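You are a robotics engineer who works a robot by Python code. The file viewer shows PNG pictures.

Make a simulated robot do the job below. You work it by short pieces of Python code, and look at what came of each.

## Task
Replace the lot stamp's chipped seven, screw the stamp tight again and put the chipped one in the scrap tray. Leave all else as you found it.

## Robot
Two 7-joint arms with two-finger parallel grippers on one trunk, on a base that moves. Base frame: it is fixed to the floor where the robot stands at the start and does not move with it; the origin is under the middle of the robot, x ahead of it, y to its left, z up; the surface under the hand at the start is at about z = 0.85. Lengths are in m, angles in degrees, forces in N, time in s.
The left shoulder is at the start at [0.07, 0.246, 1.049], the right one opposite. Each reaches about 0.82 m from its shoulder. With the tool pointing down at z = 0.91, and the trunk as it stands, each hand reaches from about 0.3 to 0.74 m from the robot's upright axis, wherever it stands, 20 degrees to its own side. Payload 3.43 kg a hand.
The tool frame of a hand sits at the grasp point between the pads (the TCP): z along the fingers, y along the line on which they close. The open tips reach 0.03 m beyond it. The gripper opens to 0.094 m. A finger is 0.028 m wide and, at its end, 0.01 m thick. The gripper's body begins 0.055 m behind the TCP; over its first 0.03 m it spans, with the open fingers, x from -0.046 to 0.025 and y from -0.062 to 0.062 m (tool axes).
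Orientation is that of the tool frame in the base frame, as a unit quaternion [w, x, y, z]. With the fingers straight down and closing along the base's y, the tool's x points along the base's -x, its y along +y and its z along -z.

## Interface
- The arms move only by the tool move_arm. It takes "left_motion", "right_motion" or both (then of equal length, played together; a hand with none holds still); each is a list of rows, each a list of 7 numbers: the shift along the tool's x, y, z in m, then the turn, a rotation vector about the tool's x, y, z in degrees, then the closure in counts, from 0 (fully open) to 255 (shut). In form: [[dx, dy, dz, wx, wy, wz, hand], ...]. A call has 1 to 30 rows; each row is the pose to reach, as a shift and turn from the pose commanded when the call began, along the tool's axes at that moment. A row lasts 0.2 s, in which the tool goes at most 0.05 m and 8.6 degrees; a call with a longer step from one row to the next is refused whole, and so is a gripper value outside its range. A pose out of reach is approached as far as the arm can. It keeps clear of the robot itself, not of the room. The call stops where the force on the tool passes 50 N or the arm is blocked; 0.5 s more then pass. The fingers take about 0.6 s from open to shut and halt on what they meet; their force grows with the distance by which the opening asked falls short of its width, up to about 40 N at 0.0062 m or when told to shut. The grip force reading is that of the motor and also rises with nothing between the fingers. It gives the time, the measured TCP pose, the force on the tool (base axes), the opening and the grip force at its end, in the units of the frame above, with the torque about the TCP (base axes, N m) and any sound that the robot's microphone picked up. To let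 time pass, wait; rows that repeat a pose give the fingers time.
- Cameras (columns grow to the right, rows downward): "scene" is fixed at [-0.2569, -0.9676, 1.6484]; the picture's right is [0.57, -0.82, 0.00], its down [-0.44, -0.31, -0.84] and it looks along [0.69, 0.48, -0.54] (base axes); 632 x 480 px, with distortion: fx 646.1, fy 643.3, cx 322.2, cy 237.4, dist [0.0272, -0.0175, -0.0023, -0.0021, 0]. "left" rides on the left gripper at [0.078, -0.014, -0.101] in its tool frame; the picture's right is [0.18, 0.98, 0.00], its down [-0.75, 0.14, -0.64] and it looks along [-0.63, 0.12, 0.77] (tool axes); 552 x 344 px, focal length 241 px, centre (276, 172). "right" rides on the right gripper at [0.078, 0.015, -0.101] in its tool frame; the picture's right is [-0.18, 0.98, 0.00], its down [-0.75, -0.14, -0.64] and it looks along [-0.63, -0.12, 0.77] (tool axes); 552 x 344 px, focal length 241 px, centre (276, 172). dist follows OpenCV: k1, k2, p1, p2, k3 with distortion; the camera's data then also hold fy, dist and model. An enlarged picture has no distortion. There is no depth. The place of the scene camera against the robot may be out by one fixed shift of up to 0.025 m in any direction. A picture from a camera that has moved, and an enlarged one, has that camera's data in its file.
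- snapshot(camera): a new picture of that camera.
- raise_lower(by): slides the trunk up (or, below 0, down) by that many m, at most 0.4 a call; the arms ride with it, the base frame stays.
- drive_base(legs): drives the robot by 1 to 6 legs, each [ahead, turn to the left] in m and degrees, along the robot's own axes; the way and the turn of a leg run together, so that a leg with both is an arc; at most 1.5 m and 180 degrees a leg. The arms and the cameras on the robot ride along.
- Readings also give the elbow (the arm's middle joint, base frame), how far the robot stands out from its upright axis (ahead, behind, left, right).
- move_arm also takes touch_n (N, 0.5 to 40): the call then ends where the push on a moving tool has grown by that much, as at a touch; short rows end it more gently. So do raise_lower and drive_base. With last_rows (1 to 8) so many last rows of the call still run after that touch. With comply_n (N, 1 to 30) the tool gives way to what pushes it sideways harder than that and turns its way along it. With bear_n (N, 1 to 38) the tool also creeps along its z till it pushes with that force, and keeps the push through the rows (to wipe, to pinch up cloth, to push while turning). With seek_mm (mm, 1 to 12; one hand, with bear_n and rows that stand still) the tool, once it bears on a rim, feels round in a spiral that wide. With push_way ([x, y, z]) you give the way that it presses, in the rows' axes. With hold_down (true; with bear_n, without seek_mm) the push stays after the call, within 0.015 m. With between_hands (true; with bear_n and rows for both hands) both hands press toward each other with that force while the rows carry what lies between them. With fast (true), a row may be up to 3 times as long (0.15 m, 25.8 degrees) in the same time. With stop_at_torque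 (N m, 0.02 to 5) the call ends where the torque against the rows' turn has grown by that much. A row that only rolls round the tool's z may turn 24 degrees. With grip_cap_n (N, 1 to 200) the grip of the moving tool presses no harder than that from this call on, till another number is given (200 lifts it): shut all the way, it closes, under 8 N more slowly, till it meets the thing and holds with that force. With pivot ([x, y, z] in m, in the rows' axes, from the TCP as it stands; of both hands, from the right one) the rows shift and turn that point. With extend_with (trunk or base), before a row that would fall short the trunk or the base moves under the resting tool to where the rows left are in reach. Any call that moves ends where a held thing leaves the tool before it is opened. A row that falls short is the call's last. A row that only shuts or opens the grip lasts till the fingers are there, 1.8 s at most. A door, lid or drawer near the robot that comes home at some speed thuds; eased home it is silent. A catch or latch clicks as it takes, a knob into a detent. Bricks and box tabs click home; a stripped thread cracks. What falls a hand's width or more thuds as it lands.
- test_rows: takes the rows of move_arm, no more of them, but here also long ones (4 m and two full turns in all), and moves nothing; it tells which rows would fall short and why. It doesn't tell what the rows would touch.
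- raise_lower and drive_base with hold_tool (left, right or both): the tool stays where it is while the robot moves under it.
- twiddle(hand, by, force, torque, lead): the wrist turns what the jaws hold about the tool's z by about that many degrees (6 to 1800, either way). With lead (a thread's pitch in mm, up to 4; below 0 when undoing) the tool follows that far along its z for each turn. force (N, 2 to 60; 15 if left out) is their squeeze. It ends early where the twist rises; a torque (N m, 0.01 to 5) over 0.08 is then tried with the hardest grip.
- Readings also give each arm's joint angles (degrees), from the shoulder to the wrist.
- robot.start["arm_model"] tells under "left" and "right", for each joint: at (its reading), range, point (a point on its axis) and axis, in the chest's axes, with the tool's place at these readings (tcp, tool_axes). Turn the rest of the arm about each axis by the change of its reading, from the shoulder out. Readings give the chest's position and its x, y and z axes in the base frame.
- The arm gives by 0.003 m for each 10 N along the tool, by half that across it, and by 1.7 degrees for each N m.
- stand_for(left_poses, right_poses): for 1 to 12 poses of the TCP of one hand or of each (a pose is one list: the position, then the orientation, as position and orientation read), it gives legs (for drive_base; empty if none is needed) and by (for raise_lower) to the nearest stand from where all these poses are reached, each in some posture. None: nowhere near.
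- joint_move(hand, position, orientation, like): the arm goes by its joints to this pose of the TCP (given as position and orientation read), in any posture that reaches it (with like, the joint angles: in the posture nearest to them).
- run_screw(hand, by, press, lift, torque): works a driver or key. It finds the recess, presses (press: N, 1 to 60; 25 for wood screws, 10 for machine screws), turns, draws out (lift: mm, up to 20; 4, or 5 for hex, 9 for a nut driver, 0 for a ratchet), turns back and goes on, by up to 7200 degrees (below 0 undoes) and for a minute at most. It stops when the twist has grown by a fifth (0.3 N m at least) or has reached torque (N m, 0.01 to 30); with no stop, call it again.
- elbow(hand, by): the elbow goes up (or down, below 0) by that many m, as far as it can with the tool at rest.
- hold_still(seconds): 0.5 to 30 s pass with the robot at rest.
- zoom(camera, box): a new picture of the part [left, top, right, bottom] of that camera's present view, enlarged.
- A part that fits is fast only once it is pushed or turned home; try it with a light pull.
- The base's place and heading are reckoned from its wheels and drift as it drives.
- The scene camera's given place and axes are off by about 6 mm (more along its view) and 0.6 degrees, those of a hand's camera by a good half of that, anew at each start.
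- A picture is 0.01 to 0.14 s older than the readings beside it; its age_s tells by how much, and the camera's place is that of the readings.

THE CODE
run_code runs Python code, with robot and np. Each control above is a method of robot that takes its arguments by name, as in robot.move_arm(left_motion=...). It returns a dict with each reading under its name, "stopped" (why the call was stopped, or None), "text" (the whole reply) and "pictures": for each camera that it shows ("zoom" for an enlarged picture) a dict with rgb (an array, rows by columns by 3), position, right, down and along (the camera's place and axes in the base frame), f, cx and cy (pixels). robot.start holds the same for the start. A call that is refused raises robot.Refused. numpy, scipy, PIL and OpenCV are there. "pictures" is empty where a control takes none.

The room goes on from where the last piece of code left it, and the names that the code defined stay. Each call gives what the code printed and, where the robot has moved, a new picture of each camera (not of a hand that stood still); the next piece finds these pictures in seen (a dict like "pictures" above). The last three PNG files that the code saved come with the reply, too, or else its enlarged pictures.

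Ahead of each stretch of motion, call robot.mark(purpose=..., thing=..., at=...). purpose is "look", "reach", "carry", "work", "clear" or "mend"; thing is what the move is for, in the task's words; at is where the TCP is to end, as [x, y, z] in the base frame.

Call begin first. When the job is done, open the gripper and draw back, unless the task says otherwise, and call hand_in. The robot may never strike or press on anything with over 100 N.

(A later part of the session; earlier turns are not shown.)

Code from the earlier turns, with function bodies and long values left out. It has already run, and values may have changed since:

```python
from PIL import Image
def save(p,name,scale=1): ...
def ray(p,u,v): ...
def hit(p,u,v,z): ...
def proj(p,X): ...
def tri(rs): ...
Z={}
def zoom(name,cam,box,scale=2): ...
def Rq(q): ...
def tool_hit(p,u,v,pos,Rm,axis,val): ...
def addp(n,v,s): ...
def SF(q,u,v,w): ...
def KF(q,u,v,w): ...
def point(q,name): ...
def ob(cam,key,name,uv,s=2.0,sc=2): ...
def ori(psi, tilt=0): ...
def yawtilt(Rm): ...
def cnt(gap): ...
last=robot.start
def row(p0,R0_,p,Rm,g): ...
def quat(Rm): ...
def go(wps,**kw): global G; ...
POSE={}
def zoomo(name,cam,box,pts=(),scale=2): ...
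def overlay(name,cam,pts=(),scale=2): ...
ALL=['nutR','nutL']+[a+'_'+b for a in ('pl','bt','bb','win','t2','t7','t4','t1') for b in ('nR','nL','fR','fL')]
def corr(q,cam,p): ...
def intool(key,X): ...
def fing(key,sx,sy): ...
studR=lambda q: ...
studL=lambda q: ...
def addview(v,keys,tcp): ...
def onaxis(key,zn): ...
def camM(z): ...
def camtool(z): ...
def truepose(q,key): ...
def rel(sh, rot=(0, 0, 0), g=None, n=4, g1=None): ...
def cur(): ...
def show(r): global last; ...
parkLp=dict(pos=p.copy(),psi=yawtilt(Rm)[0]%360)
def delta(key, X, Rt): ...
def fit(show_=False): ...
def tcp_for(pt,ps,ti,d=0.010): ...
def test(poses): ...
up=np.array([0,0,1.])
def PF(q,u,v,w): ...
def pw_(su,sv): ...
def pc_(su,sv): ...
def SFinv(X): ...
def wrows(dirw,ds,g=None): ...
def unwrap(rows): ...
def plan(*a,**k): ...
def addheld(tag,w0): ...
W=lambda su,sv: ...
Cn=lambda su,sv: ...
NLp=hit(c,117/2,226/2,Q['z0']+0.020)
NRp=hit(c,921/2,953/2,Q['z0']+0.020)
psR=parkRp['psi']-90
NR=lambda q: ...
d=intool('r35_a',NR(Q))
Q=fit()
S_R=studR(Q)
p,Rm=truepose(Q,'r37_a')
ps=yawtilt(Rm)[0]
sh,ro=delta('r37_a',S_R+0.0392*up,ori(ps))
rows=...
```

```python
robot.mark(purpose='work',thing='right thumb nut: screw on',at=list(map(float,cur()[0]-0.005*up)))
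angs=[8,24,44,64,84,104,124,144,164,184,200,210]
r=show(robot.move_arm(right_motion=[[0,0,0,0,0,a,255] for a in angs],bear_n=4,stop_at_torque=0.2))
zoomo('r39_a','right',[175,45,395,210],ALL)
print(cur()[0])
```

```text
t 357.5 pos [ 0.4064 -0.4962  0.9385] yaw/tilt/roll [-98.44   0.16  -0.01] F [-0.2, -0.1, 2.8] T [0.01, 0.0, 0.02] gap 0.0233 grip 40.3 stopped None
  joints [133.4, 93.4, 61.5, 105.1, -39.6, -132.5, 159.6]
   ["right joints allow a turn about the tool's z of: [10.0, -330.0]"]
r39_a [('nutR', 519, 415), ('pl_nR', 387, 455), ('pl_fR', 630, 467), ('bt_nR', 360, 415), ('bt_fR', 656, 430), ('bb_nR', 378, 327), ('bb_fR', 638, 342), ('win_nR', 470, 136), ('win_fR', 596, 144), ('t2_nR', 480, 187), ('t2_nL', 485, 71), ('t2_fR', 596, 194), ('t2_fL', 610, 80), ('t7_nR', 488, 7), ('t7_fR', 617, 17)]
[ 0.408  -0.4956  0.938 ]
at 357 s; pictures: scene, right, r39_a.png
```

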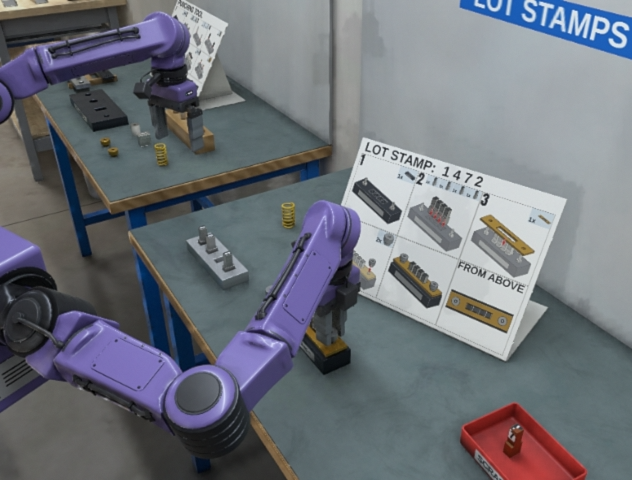

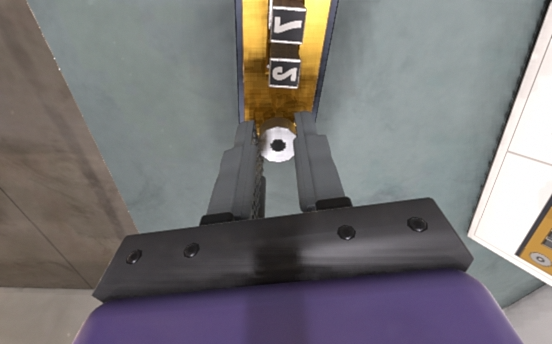

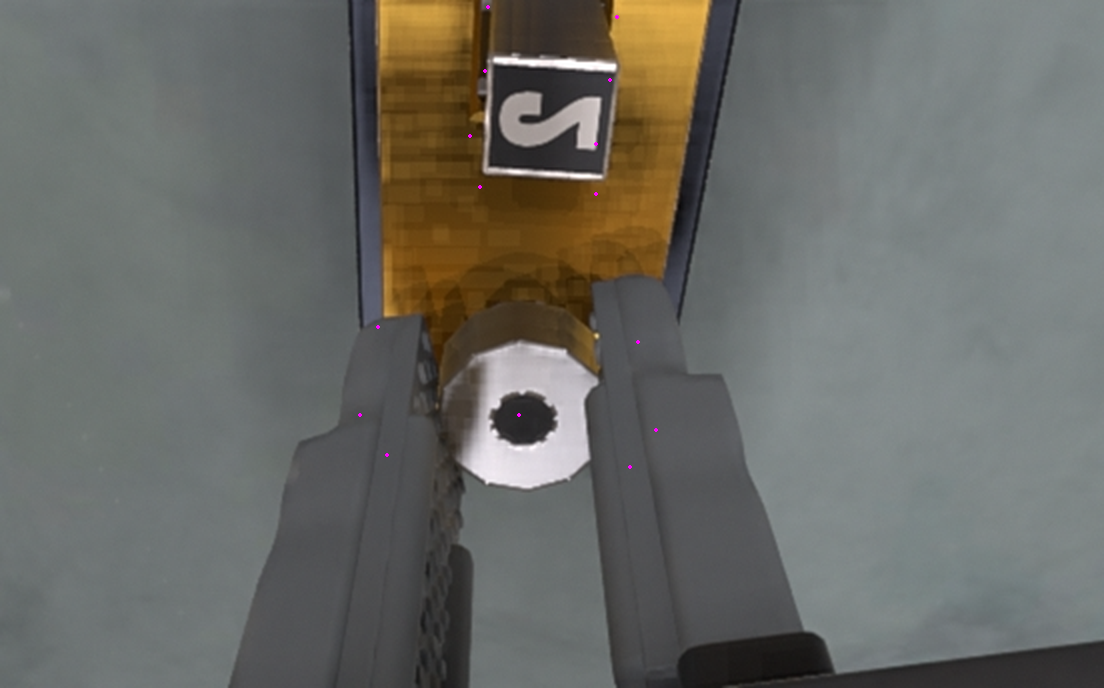

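```python
r=show(robot.twiddle(hand='right',by=1800,force=15,lead=1.25))
zoomo('r40_a','right',[175,45,395,210],ALL)
zoomo('s40','scene',[290,295,370,375],['nutR','bt_nR','bt_fR','pl_nR','pl_fR'],1.5)
```

```text
t 416.5 pos [ 0.4092 -0.4957  0.9338] yaw/tilt/roll [-88.7    0.41  -0.56] F [0.2, 0.1, -0.6] T [-0.04, 0.03, -0.01] gap 0.0367 grip 0.1 stopped None
  joints [133.4, 93.1, 60.8, 104.5, -39.5, -132.2, 149.4]
   ['fingers rolled: 890.0', 'strokes: 6']
r40_a [('nutR', 505, 426), ('pl_nR', 353, 444), ('pl_fR', 596, 492), ('bt_nR', 329, 399), ('bt_fR', 623, 458), ('bb_nR', 353, 311), ('bb_fR', 611, 367), ('win_nR', 498, 138), ('win_fR', 622, 168), ('t2_nR', 513, 193), ('t2_nL', 541, 78), ('t2_fR', 627, 220), ('t2_fL', 663, 110), ('t7_nR', 556, 15), ('t7_fR', 683, 49)]
s40 [('nutR', 474, 346), ('bt_nR', 413, 593), ('bt_fR', 657, 487), ('pl_nR', 441, 534), ('pl_fR', 632, 452)]
at 417 s; pictures: scene, right, r40_a.png, s40.png
```

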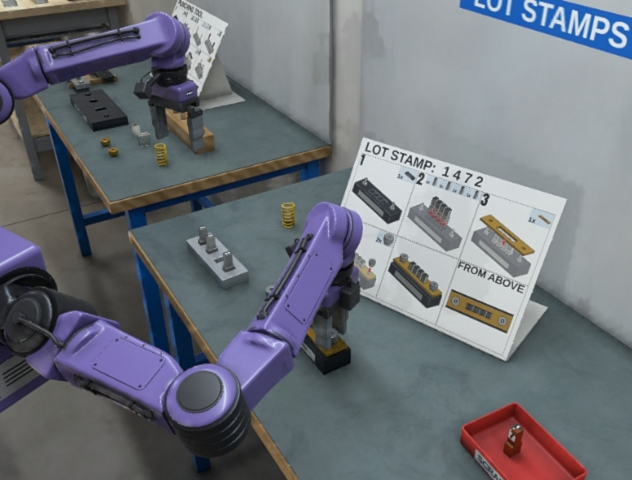

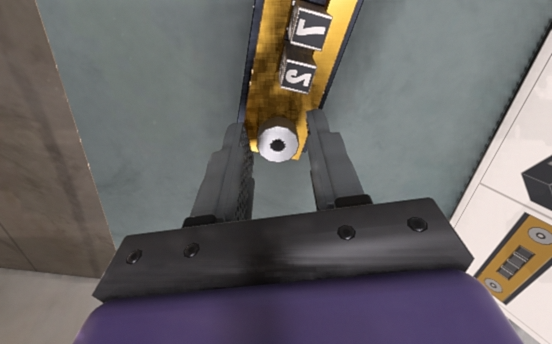

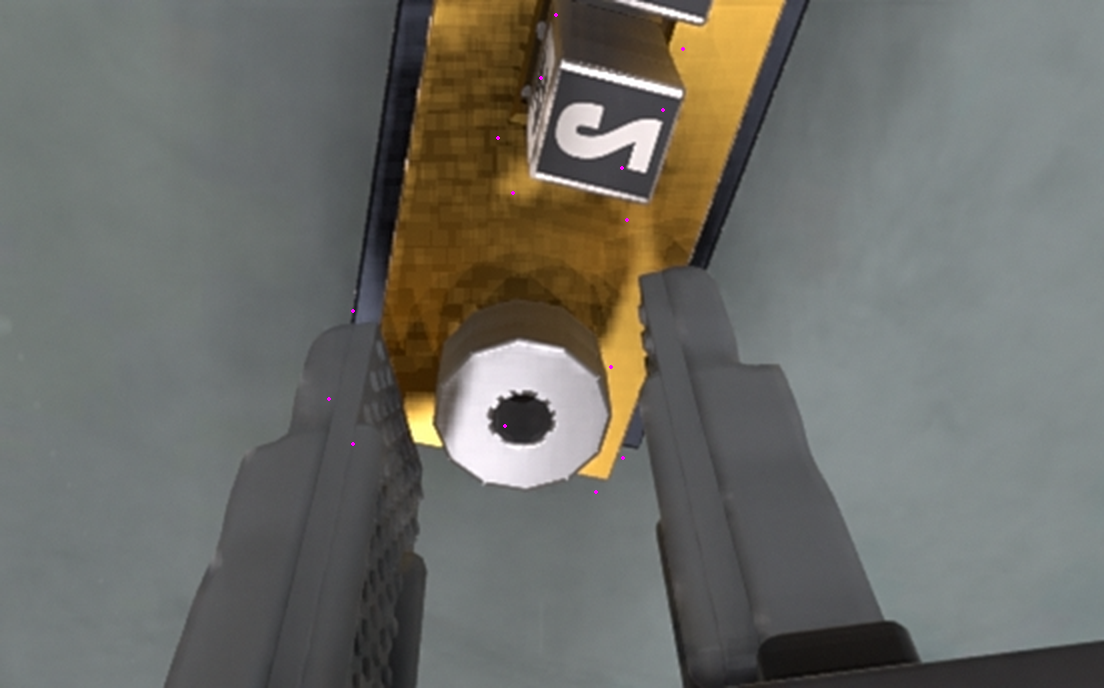

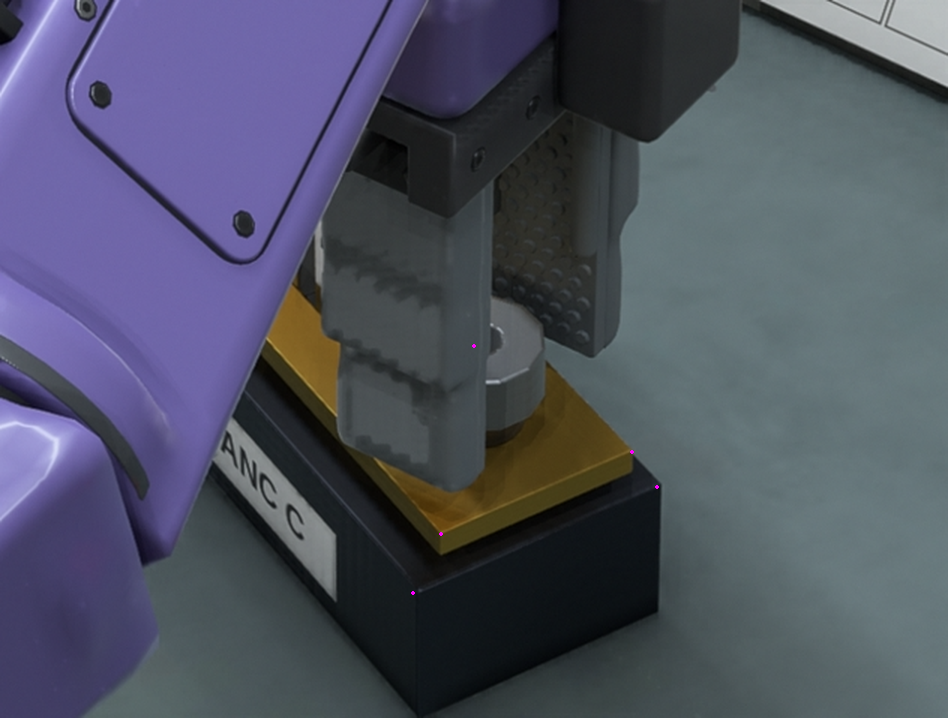

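```python
r=show(robot.twiddle(hand='right',by=900,force=15,lead=1.25))
zoomo('r41_a','right',[175,45,395,210],ALL)
zoomo('s41','scene',[290,295,370,375],['nutR','bt_nR','bt_fR','pl_nR','pl_fR'],1.5)
```

```text
t 466.6 pos [ 0.4087 -0.4953  0.9343] yaw/tilt/roll [18.64  0.17  0.38] F [-0.3, -0.2, 0.6] T [0.02, -0.03, 0.01] gap 0.0371 grip 0.1 stopped it turns too hard, or the strokes slip, at about 0.39 N m
  joints [137.6, 93.5, 56.8, 104.9, -39.8, -132.4, 42.4]
   ['fingers rolled: 432.0', 'strokes: 6']
r41_a [('nutR', 519, 420), ('pl_nR', 456, 159), ('pl_fR', 328, 390), ('bt_nR', 480, 93), ('bt_fR', 324, 379), ('bb_nR', 482, 34), ('bb_fR', 346, 291), ('bb_fL', 1001, 625), ('win_nR', 719, 399), ('win_nL', 1038, 573), ('win_fR', 655, 475), ('win_fL', 967, 630), ('t2_nR', 749, 501), ('t2_nL', 817, 536), ('t2_fR', 690, 563), ('t2_fL', 757, 595), ('t7_nR', 849, 552), ('t7_nL', 912, 584), ('t7_fR', 788, 609), ('t7_fL', 850, 638), ('t4_nR', 941, 599), ('t4_nL', 999, 628), ('t4_fR', 879, 652), ('t4_fL', 935, 678), ('t1_nR', 1026, 642), ('t1_nL', 1080, 669)]
s41 [('nutR', 474, 346), ('bt_nR', 413, 593), ('bt_fR', 657, 487), ('pl_nR', 441, 534), ('pl_fR', 632, 452)]
at 467 s; pictures: scene, right, r41_a.png, s41.png
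```

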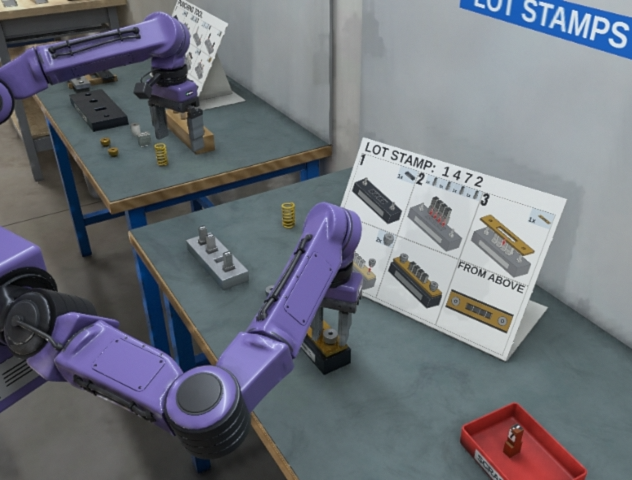

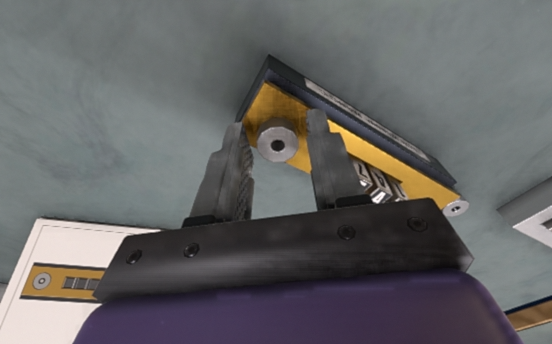

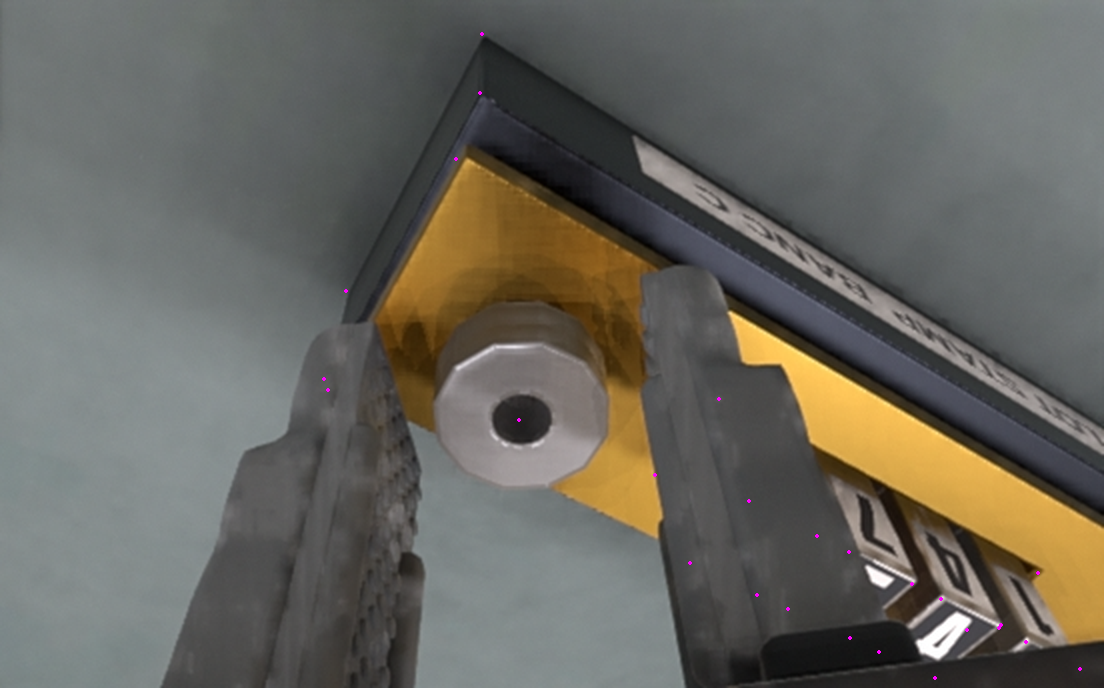

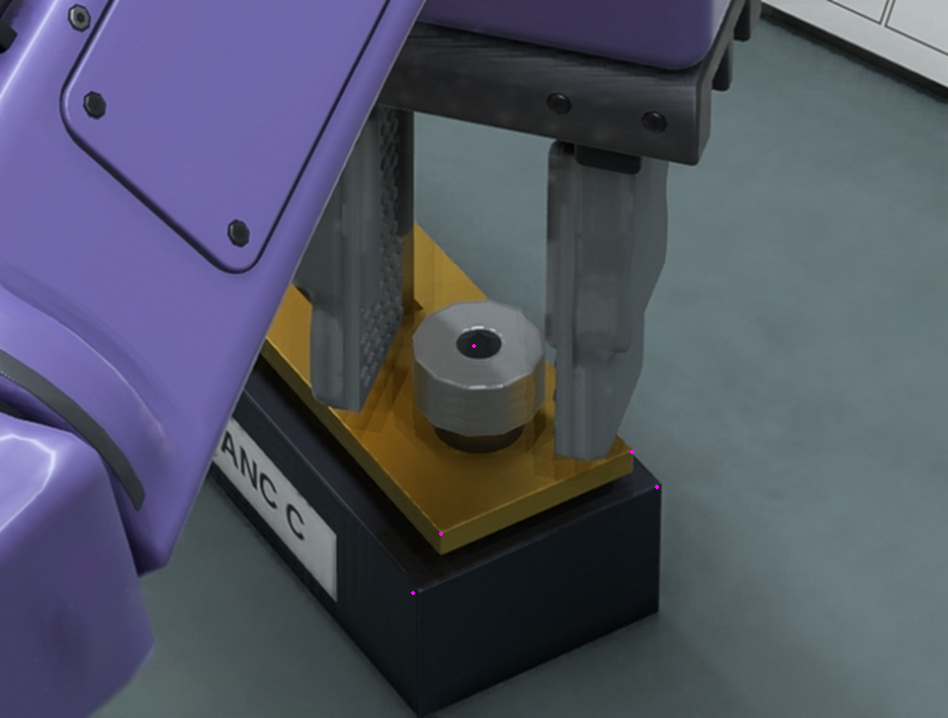

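```python
c=corr(Q,'right',Z['r41_a']); nz=Q['z0']+Q['nh']
def flats(key,V):
    c=corr(Q,'right',Z[key]); W=np.array([hit(c,u/2,v/2,nz) for u,v in V]); m=W.mean(0)
    a=np.arctan2((W-m)[:,1],(W-m)[:,0]); va=np.degrees(np.angle(np.exp(12j*a).mean()))/12
    ps=yawtilt(truepose(Q,key)[1])[0]
    e=((va+15)-(ps+90)+15)%30-15
    print('vertex angle',va,'turn psi by',e,'centre in tool',intool(key,m),'radius',np.linalg.norm(W-m,axis=1).mean()); return e
e=flats('r41_a',[(496,343),(541,345),(581,363),(605,396),(607,436),(586,469),(548,486),(505,485),(466,467),(439,434),(435,395),(457,361)])
r=show(robot.move_arm(right_motion=[[0,0,0,0,0,float(-e),cnt(0.030)],[0,0,0,0,0,float(-e),255]])); G=255
y0=yawtilt(cur()[1])[0]
r=show(robot.move_arm(right_motion=[[0,0,0,0,0,a,255] for a in np.arange(1,13,1.0).tolist()],stop_at_torque=0.45))
print('turned',y0-yawtilt(cur()[1])[0])
zoomo('r42_a','right',[175,45,395,210],ALL)
zoomo('s42','scene',[290,295,370,375],['nutR','bt_nR','bt_fR','pl_nR','pl_fR'],1.5)
```

```text
vertex angle -6.133112414996387 turn psi by -9.682583099702413 centre in tool [ 0.0008 -0.0001  0.0179] radius 0.012548971693829554
t 467.4 pos [ 0.4087 -0.4954  0.9341] yaw/tilt/roll [9.4  0.21 0.25] F [0.4, -2.3, 1.4] T [-0.02, -0.02, 0.33] gap 0.0234 grip 39.9 stopped None
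  joints [137.2, 93.6, 57.2, 105.0, -39.9, -132.3, 51.5]
   ["right joints allow a turn about the tool's z of: [120.0, -230.0]"]
t 470.4 pos [ 0.4086 -0.4954  0.9341] yaw/tilt/roll [-2.29  0.12  0.46] F [1.0, -2.4, 1.9] T [-0.03, -0.04, 0.43] gap 0.0234 grip 40.2 stopped None
  joints [136.8, 93.7, 57.7, 105.1, -40.1, -132.1, 63.2]
   ["right joints allow a turn about the tool's z of: [100.0, -240.0]"]
turned 11.754508693465095
r42_a [('nutR', 521, 410), ('pl_nR', 389, 185), ('pl_fR', 366, 434), ('bt_nR', 401, 115), ('bt_fR', 371, 424), ('bb_nR', 416, 53), ('bb_fR', 387, 334), ('win_nR', 738, 323), ('win_fR', 705, 417), ('t2_nR', 778, 419), ('t2_nL', 868, 432), ('t2_fR', 746, 498), ('t2_fL', 831, 509), ('t7_nR', 911, 438), ('t7_nL', 998, 450), ('t7_fR', 872, 515), ('t7_fL', 954, 526), ('t4_nR', 1040, 456), ('t4_fR', 994, 531), ('t4_fL', 1074, 542)]
s42 [('nutR', 474, 346), ('bt_nR', 413, 593), ('bt_fR', 657, 487), ('pl_nR', 441, 534), ('pl_fR', 632, 452)]
at 470 s; pictures: scene, right, r42_a.png, s42.png
```

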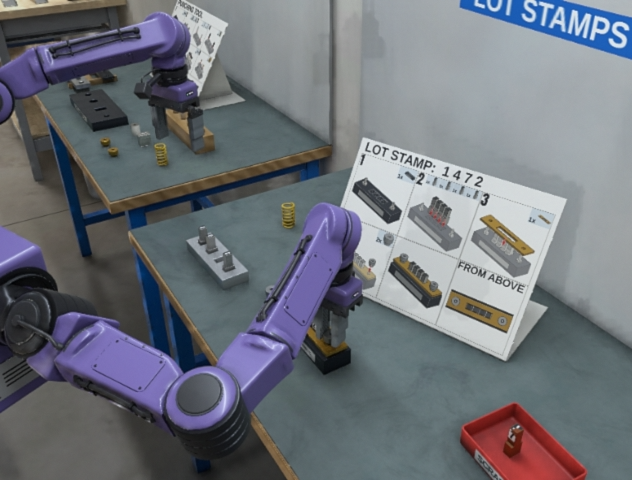

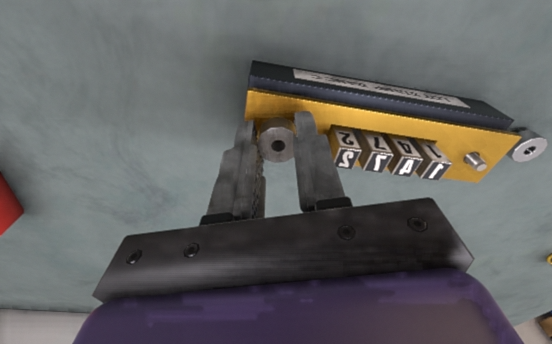

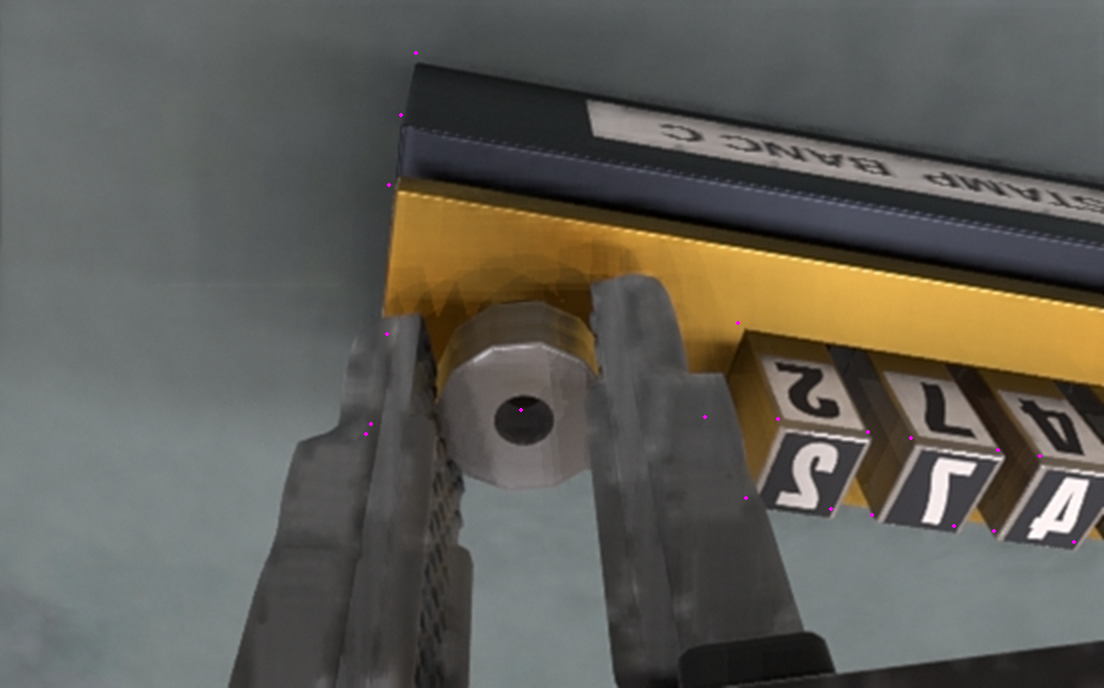

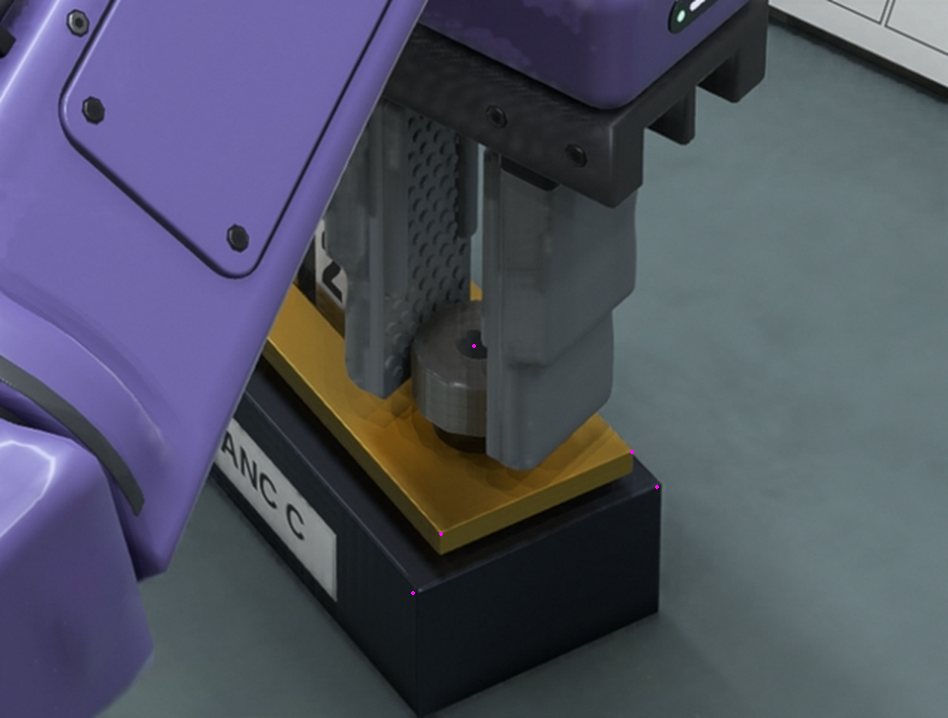

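```python
print(last['text'])
zoomo('r42_b','right',[235,115,327,173],[],2)
im=np.array(Image.open('r42_b.png')).astype(float); im=np.clip((im-40)*2.2,0,255).astype('uint8'); Image.fromarray(im).save('r42_b.png')
```

```text
t: 470.4
left_position: [0.5564, -0.0056, 1.1159]
left_orientation: [0.0, 0.0, 1.0, 0.0]
left_contact_force: [-0.1, 0.3, -0.1]
left_wrist_torque: [-0.01, -0.03, -0.02]
left_finger_gap: 0.0942
left_grasp_force: 0.1
left_joint angles: [138.0, -13.9, 32.7, 40.0, 28.8, -120.4, 72.7]
left_elbow: [0.2777, 0.1611, 1.2372]
right_position: [0.4086, -0.4954, 0.9341]
right_orientation: [-0.001, 0.02, 1.0, 0.004]
right_contact_force: [1.0, -2.4, 1.9]
right_wrist_torque: [-0.03, -0.04, 0.43]
right_finger_gap: 0.0234
right_grasp_force: 40.2
right_joint angles: [136.8, 93.7, 57.7, 105.1, -40.1, -132.1, 63.2]
right_elbow: [0.0862, -0.5375, 1.0379]
right joints allow a turn about the tool's z of: [100.0, -240.0]
trunk travel left (down, up): [-0.626, 0.214]
robot x, y, heading: [-0.0028, 0.0006, -0.1]
stands out: [0.612, 0.272, 0.312, 0.6]
chest position: [0.0011, -0.0009, 1.0472]
chest axes: [[1.0, 0.0, -0.0004], [0.0, 1.0, 0.0005], [0.0004, -0.0005, 1.0]]
r42_b []
at 470 s; pictures: r42_b.png
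```

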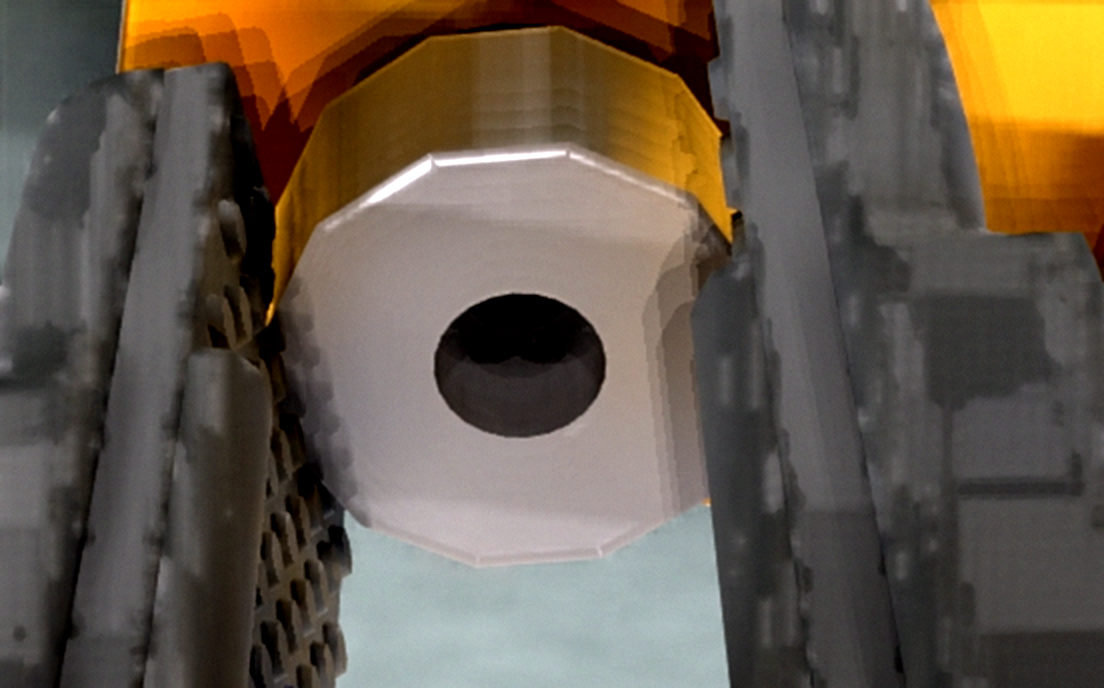

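```python
e=flats('r42_b',[(432,153),(568,144),(690,199),(322,226),(478,567),(604,557),(359,521)])
c=corr(Q,'right',Z['r42_b']); m=hit(c,520/2,364/2,nz)
W=np.array([hit(c,u/2,v/2,nz) for u,v in [(432,153),(568,144),(690,199),(322,226),(478,567),(604,557),(359,521)]])
print(np.degrees(np.arctan2((W-m)[:,1],(W-m)[:,0]))%30-30)
```

```text
vertex angle 6.475245898963045 turn psi by -6.125279837442719 centre in tool [ 0.0006 -0.0013  0.0194] radius 0.012810346680677973
[-23.5178 -23.123  -23.8715 -22.8591 -22.595  -22.7493 -23.7368]
at 470 s; pictures: none, as the robot has not moved
```

```python
p,Rm=cur(); ps=yawtilt(Rm)[0]
robot.mark(purpose='clear',thing='right thumb nut',at=list(map(float,p+0.03*up)))
r=show(robot.move_arm(right_motion=[[0,0,0,0,0,0,cnt(0.036)]])); G=cnt(0.036)
psL=parkLp['psi']-90
robot.mark(purpose='reach',thing='left thumb nut on the bench',at=list(map(float,NLp+0.0195*up)))
r=go([(p+0.026*up,ps,0,G),(SF(Q,-0.03,0,0.122),ps+25,0,G),(SF(Q,0.115,0,0.112),psL-15,0,cnt(0.038)),(NLp+0.05*up,psL,0,cnt(0.038))],step=0.03)
zoomo('r43_a','right',[195,55,385,187],[NLp]+ALL+[studL])
zoomo('r43_b','right',[230,0,450,137],[NLp]+ALL+[studL])
```

```text
t 471.0 pos [ 0.4082 -0.4951  0.9343] yaw/tilt/roll [-2.98  0.12  0.34] F [0.7, 0.5, 0.6] T [-0.03, 0.0, -0.03] gap 0.0362 grip 0.1 stopped None
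  joints [136.7, 93.8, 57.7, 105.2, -40.1, -132.1, 63.8]
   ["right joints allow a turn about the tool's z of: [100.0, -240.0]"]
t 475.3 pos [ 0.4944 -0.2952  0.9196] yaw/tilt/roll [112.27   0.13   0.19] F [-0.7, -0.2, -0.9] T [-0.01, -0.01, -0.01] gap 0.0368 grip 0.1 stopped None
  joints [115.8, 61.9, 69.3, 104.2, -42.9, -108.9, -37.2]
   ["right joints allow a turn about the tool's z of: [290.0, -170.0]"]
r43_a [('.', 492, 357), ('pl_nL', 948, 212), ('bt_nL', 954, 198), ('bb_nL', 880, 101)]
r43_b [('.', 243, 620), ('nutL', 786, 203), ('pl_nL', 682, 480), ('pl_fL', 372, 232), ('bt_nL', 688, 467), ('bt_fL', 315, 166), ('bb_nL', 617, 373), ('bb_fL', 299, 112), ('.', 754, 182)]
at 475 s; pictures: scene, right, r43_a.png, r43_b.png
```

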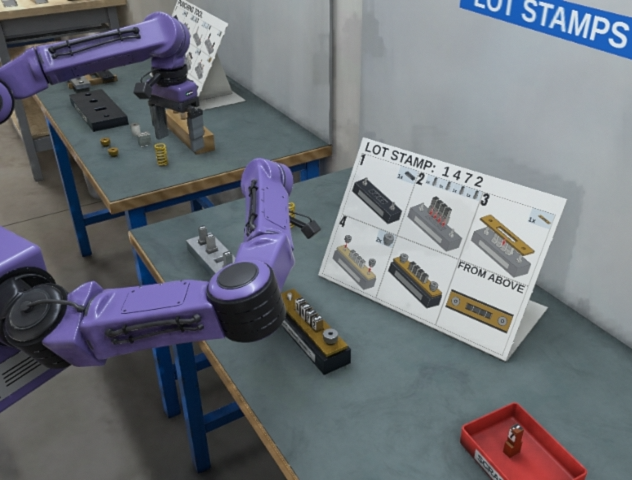

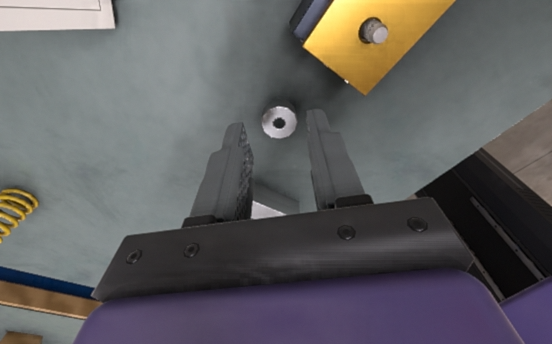

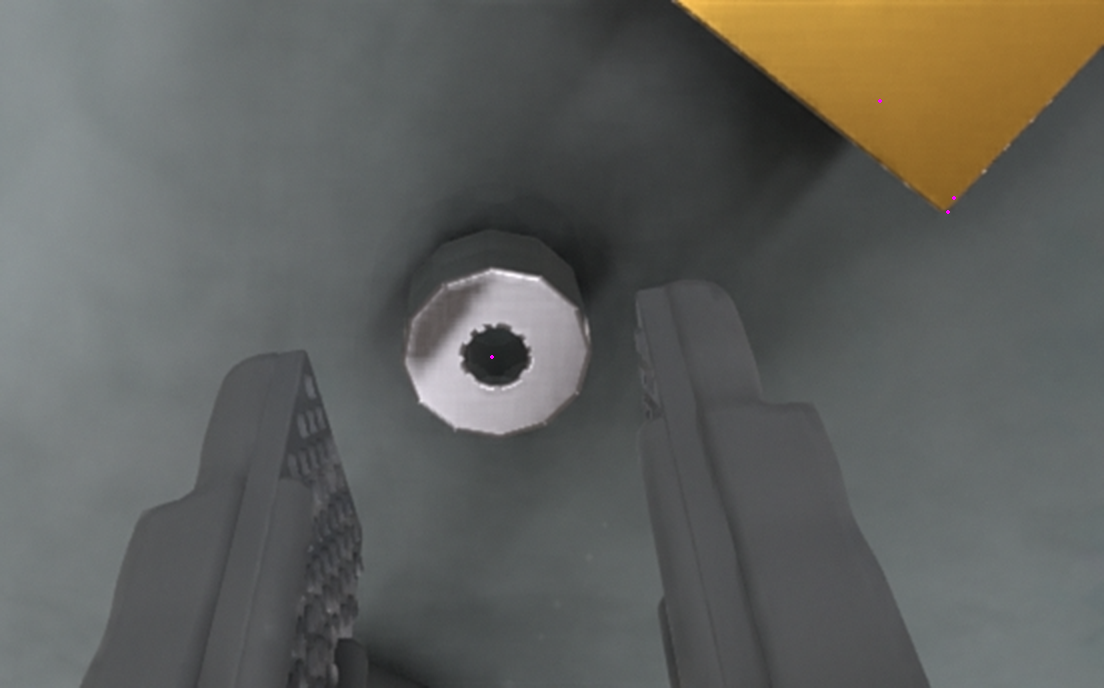

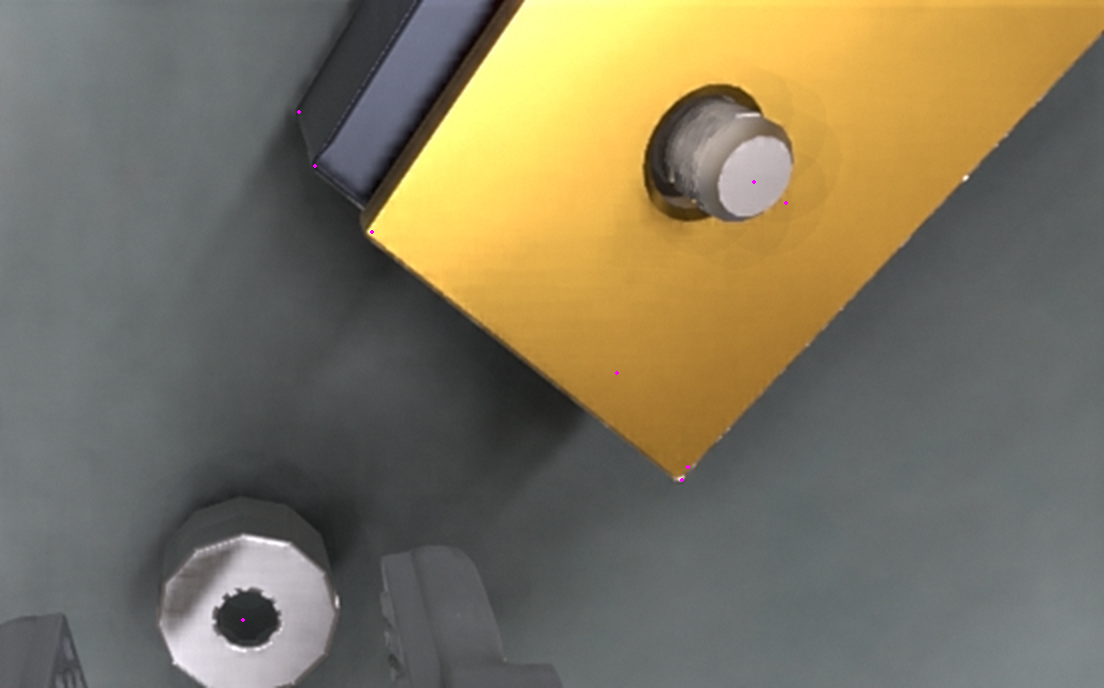

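```python
addview('v43',['r43_a','r43_b'],POSE['r43_a'][0])
addp('nLx',NLp[0],0.002);addp('nLy',NLp[1],0.002)
NL=lambda q:np.array([q['nLx'],q['nLy'],q['z0']+q['nh']-q['ph']])
ob('right','r43_a',NL,(496,356),1.5)
ob('right','r43_b',studL,(755,177),2);ob('right','r43_b','bt_fL',(314,166),2);ob('right','r43_b','bb_fL',(299,110),2.5)
Q=fit()
sh,ro=delta('r43_a',NL(Q)+0.019*up,ori(psL)); print(sh,ro)
rows=rel(sh,ro,n=4,g1=cnt(0.033)); rows+=[rows[-1],rows[-1][:6]+[255]]
r=show(robot.move_arm(right_motion=rows)); G=255
zoomo('r44_a','right',[195,55,385,187],[NL]+ALL)
S_L=studL(Q)
robot.mark(purpose='carry',thing='left thumb nut, onto its stud',at=list(map(float,S_L+0.033*up)))
p=NL(Q)+0.019*up
r=go([(p+0.03*up,psL,0,255),(SF(Q,0.138,0,0.098),psL,0,255),(SF(Q,0.105,0,0.112),psL,0,255),(S_L+0.049*up,psL,0,255),(S_L+0.0435*up,psL,0,255)],step=0.02,start=(p,ori(psL)))
zoomo('r45_a','right',[195,0,455,190],ALL)
```

```text
rms 0.4617412365585839
  big s0_stamp win_nL [-1.7887 -2.746 ]

[-0.0027  0.0006  0.0318] [ 0.1182 -0.0594 -0.3449]
t 477.2 pos [ 0.4926 -0.2928  0.8865] yaw/tilt/roll [112.75  -0.1    0.06] F [-0.3, 0.0, -0.6] T [0.02, -0.03, 0.0] gap 0.023 grip 40.1 stopped None
  joints [110.0, 62.5, 71.0, 105.4, -48.3, -105.0, -38.6]
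   ["right joints allow a turn about the tool's z of: [290.0, -140.0]"]
r44_a [('.', 495, 479), ('pl_nL', 1069, 345), ('pl_fL', 672, 29), ('bt_nL', 1064, 315), ('bb_nL', 955, 179)]
t 479.6 pos [ 0.4656 -0.363   0.9506] yaw/tilt/roll [112.75  -0.13   0.22] F [1.3, -0.1, 0.4] T [0.02, 0.03, -0.02] gap 0.023 grip 40.2 stopped None
  joints [121.8, 73.1, 68.7, 106.5, -38.2, -119.2, -40.0]
   ["right joints allow a turn about the tool's z of: [300.0, -140.0]"]
r45_a [('nutL', 391, 479), ('pl_nL', 409, 556), ('pl_fL', 236, 456), ('bt_nL', 428, 537), ('bt_fL', 217, 413), ('bb_nL', 421, 465), ('bb_fL', 236, 349), ('win_nL', 536, 315), ('win_fL', 459, 257), ('t7_nR', 846, 21), ('t7_nL', 761, 120), ('t7_fL', 688, 47), ('t4_nR', 723, 164), ('t4_nL', 651, 247), ('t4_fR', 650, 96), ('t4_fL', 580, 186), ('t1_nR', 619, 284), ('t1_nL', 558, 355), ('t1_fR', 548, 227), ('t1_fL', 489, 303)]
at 480 s; pictures: scene, right, r44_a.png, r45_a.png
```

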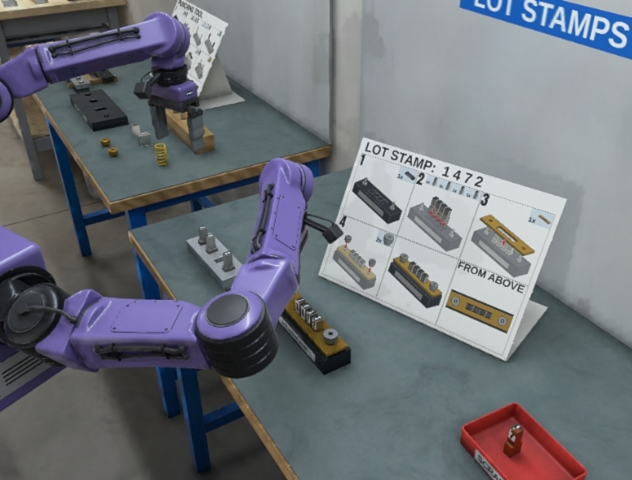

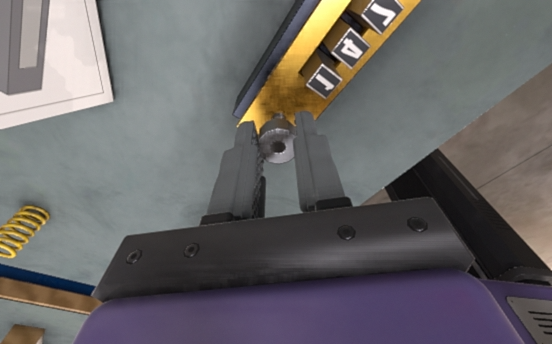

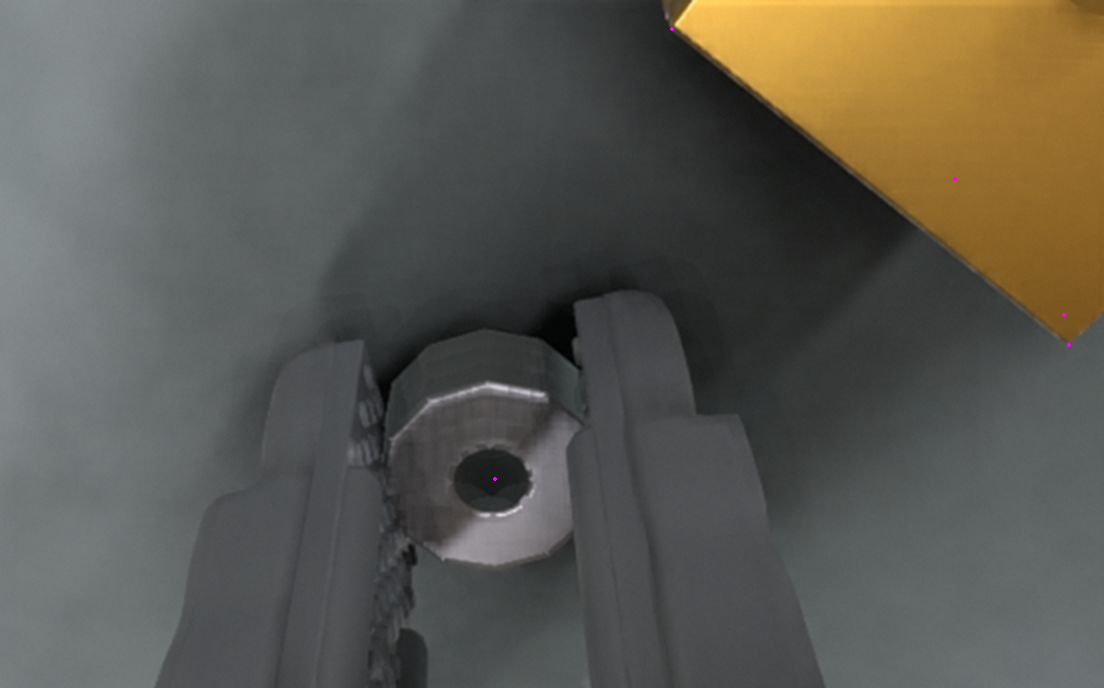

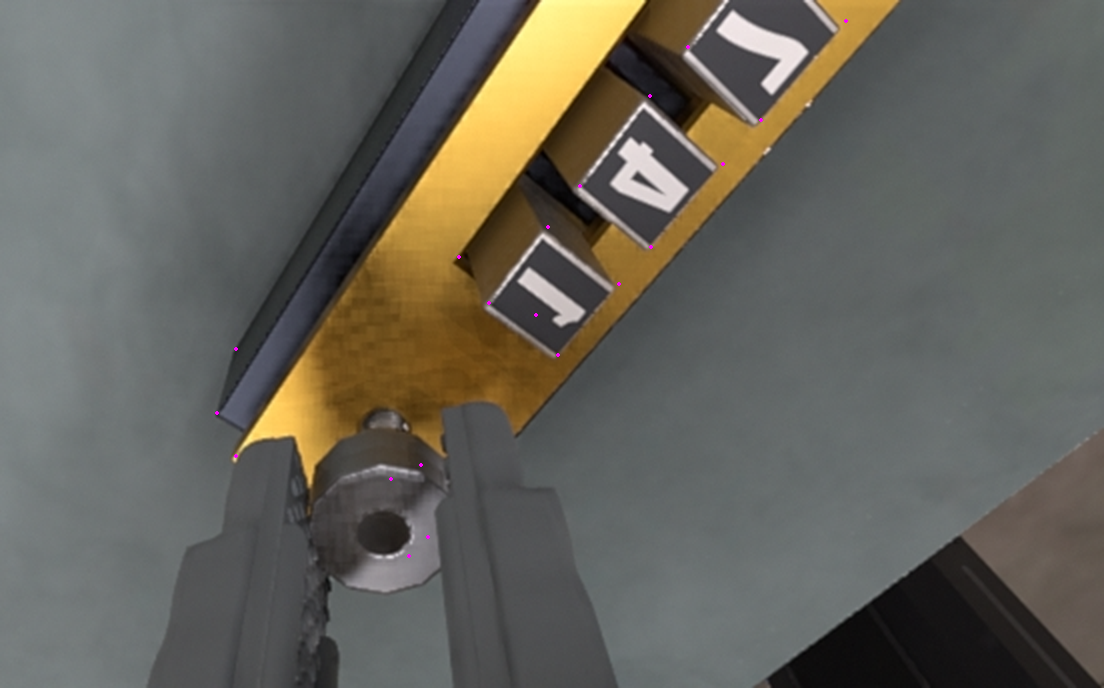

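```python
addview('v45',['r45_a'],POSE['r45_a'][0]); addview('v44',['r44_a'],POSE['r44_a'][0])
for n,uv in {'bt_fL':(216,414),'bb_fL':(235,350),'t7_nR':(839,27),'t7_nL':(755,126),'t7_fL':(684,52),'t4_nR':(718,167),'t4_nL':(648,249),'t4_fR':(645,100),'t4_fL':(577,188),'t1_nR':(615,287),'t1_nL':(555,358),'t1_fR':(544,231),'t1_fL':(485,306)}.items(): ob('right','r45_a',n,uv,2.5)
addp('pou',0,0.001);addp('pov',0,0.001)
PLn=lambda su,sv:(lambda q:SF(q,su*q['pl']+q['pou'],sv*q['pw']+q['pov'],q['ph']))
ob('right','r43_b',PLn(1,-1),(680,481),2);ob('right','r43_b',PLn(1,1),(368,234),2)
ob('right','r44_a',PLn(1,-1),(1070,343),2);ob('right','r44_a',PLn(1,1),(675,28),2);ob('right','r44_a',NL,(493,481),2)
Q=fit()
hn=intool('r44_a',NL(Q)); print('nut top in tool',hn)
S_L=studL(Q); st_=intool('r45_a',S_L); print('stud in tool',st_)
p,Rm=truepose(Q,'r45_a'); ps=yawtilt(Rm)[0]
sh,ro=delta('r45_a',S_L+(hn[2]+0.020)*up-ori(ps)@np.array([hn[0]*0.7,0,0]),ori(ps)); print(sh,ro)
rows=[[float(sh[0]),float(sh[1]),float(sh[2]+d),*map(float,ro),255] for d in (-0.003,-0.0015,0.001,0.003,0.005,0.007,0.009,0.011)]
r=show(robot.move_arm(right_motion=rows,touch_n=4))
zoomo('r46_a','right',[175,45,395,210],ALL)
```

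```text
rms 0.46207638705098525
  big s0_stamp win_nL [-1.7859 -2.7197]
  big r0_rack k6_nR [2.5076 0.0038]

nut top in tool [-0.      0.0004  0.0169]
stud in tool [-0.0011  0.0011  0.0427]
[-0.0011  0.0012  0.0058] [ 0.2573  0.0447 -0.0001]
t 481.6 pos [ 0.4629 -0.3638  0.938 ] yaw/tilt/roll [112.75  -0.03  -0.25] F [1.3, -1.9, -1.6] T [-0.08, 0.02, -0.03] gap 0.023 grip 39.9 stopped stopped in row 7 (right hand): the force on the tool changed by as much as was asked; the commanded pose now lies on the row's line, as far along as the tool got
  joints [120.9, 74.1, 68.2, 107.8, -40.6, -116.8, -41.0]
   ["right joints allow a turn about the tool's z of: [300.0, -130.0]"]
r46_a [('nutL', 523, 405), ('pl_nL', 547, 489), ('pl_fL', 338, 372), ('bt_nL', 571, 465), ('bt_fL', 316, 318), ('bb_nL', 564, 374), ('bb_fL', 341, 237), ('win_nL', 700, 206), ('win_fL', 605, 136), ('t4_nR', 929, 31), ('t4_nL', 840, 131), ('t4_fL', 752, 57), ('t1_nR', 800, 176), ('t1_nL', 726, 260), ('t1_fR', 713, 107), ('t1_fL', 640, 198)]
at 482 s; pictures: scene, right, r46_a.png
```

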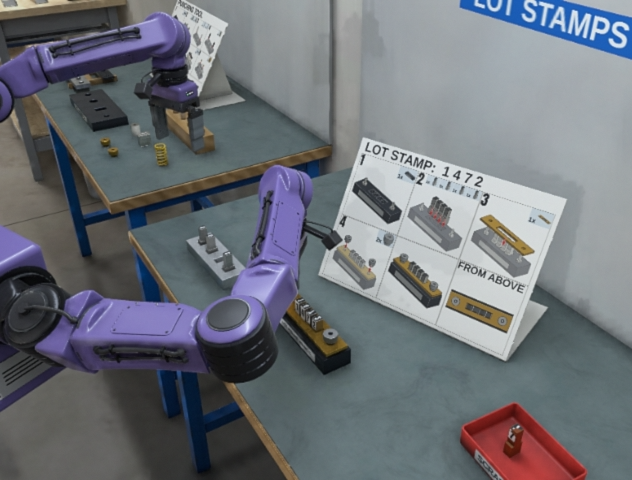

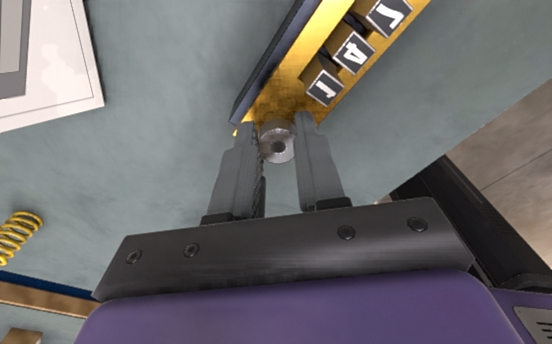

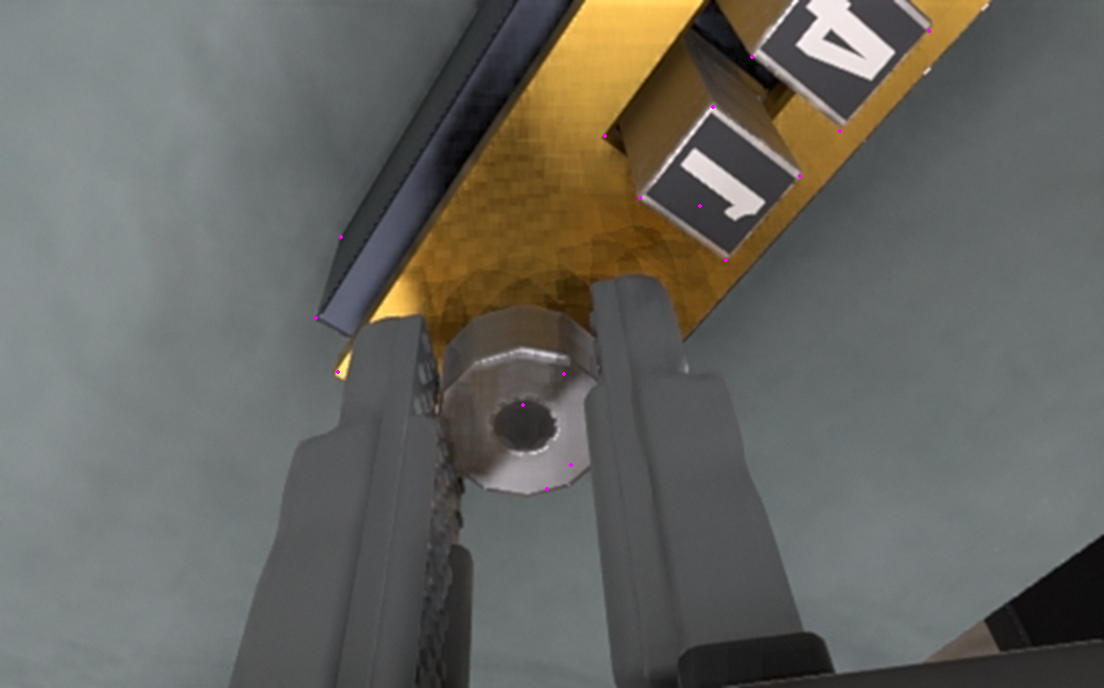

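```python
robot.mark(purpose='work',thing='left thumb nut: screw on',at=list(map(float,cur()[0]-0.005*up)))
t=cur()[1].T@np.array([0.0002,-0.0003,0])
r=show(robot.move_arm(right_motion=[[float(t[0]),float(t[1]),0,0,0,a,255] for a in angs],bear_n=4,stop_at_torque=0.2))
print(cur()[0])
zoomo('r47_a','right',[175,45,395,210],ALL)
if r['stopped'] is None and abs(r['right_wrist_torque'][2])<0.1 and np.hypot(*r['right_contact_force'][:2])<6:
    r=show(robot.twiddle(hand='right',by=1800,force=15,lead=1.25))
    zoomo('r48_a','right',[175,45,395,210],ALL)
```

```text
t 484.6 pos [ 0.4633 -0.3623  0.9371] yaw/tilt/roll [-97.13  -0.24   0.1 ] F [1.8, -1.2, 3.2] T [0.0, 0.05, 0.04] gap 0.023 grip 39.9 stopped None
  joints [154.3, 61.9, 26.5, 107.8, -37.2, -96.9, 155.2]
   ["right joints allow a turn about the tool's z of: [90.0, -340.0]"]
[ 0.4634 -0.3623  0.937 ]
r47_a [('nutL', 532, 410), ('pl_nL', 396, 194), ('pl_fL', 689, 218), ('bt_nL', 364, 161), ('bt_fL', 716, 190), ('bb_nL', 384, 94), ('bb_fL', 686, 120), ('win_nL', 463, 500), ('win_fL', 560, 506), ('t4_nL', 462, 679), ('t4_fL', 542, 684), ('t1_nR', 464, 654), ('t1_nL', 469, 599), ('t1_fR', 546, 659), ('t1_fL', 554, 604)]
t 547.1 pos [ 0.4635 -0.3611  0.9356] yaw/tilt/roll [-167.37    0.27   -0.32] F [0.3, -0.4, 0.1] T [0.01, 0.0, 0.01] gap 0.0378 grip 0.0 stopped None
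  joints [155.6, -8.0, -24.6, 107.9, 38.5, -63.6, 151.9]
   ['fingers rolled: 970.0', 'strokes: 6']
r48_a [('nutL', 531, 410), ('pl_nL', 350, 395), ('pl_fL', 450, 158), ('bt_nL', 349, 386), ('bt_fL', 470, 92), ('bb_nR', 1070, 584), ('bb_nL', 370, 299), ('bb_fL', 477, 33), ('win_nR', 1022, 590), ('win_nL', 681, 455), ('win_fR', 1091, 526), ('win_fL', 737, 374), ('t2_nR', 1074, 674), ('t2_nL', 1015, 652), ('t2_fL', 1077, 597), ('t7_nR', 985, 641), ('t7_nL', 922, 617), ('t7_fR', 1046, 585), ('t7_fL', 981, 559), ('t4_nR', 890, 605), ('t4_nL', 823, 580), ('t4_fR', 948, 545), ('t4_fL', 879, 517), ('t1_nR', 788, 567), ('t1_nL', 717, 540), ('t1_fR', 843, 503), ('t1_fL', 769, 473)]
at 547 s; pictures: scene, right, r47_a.png, r48_a.png
```

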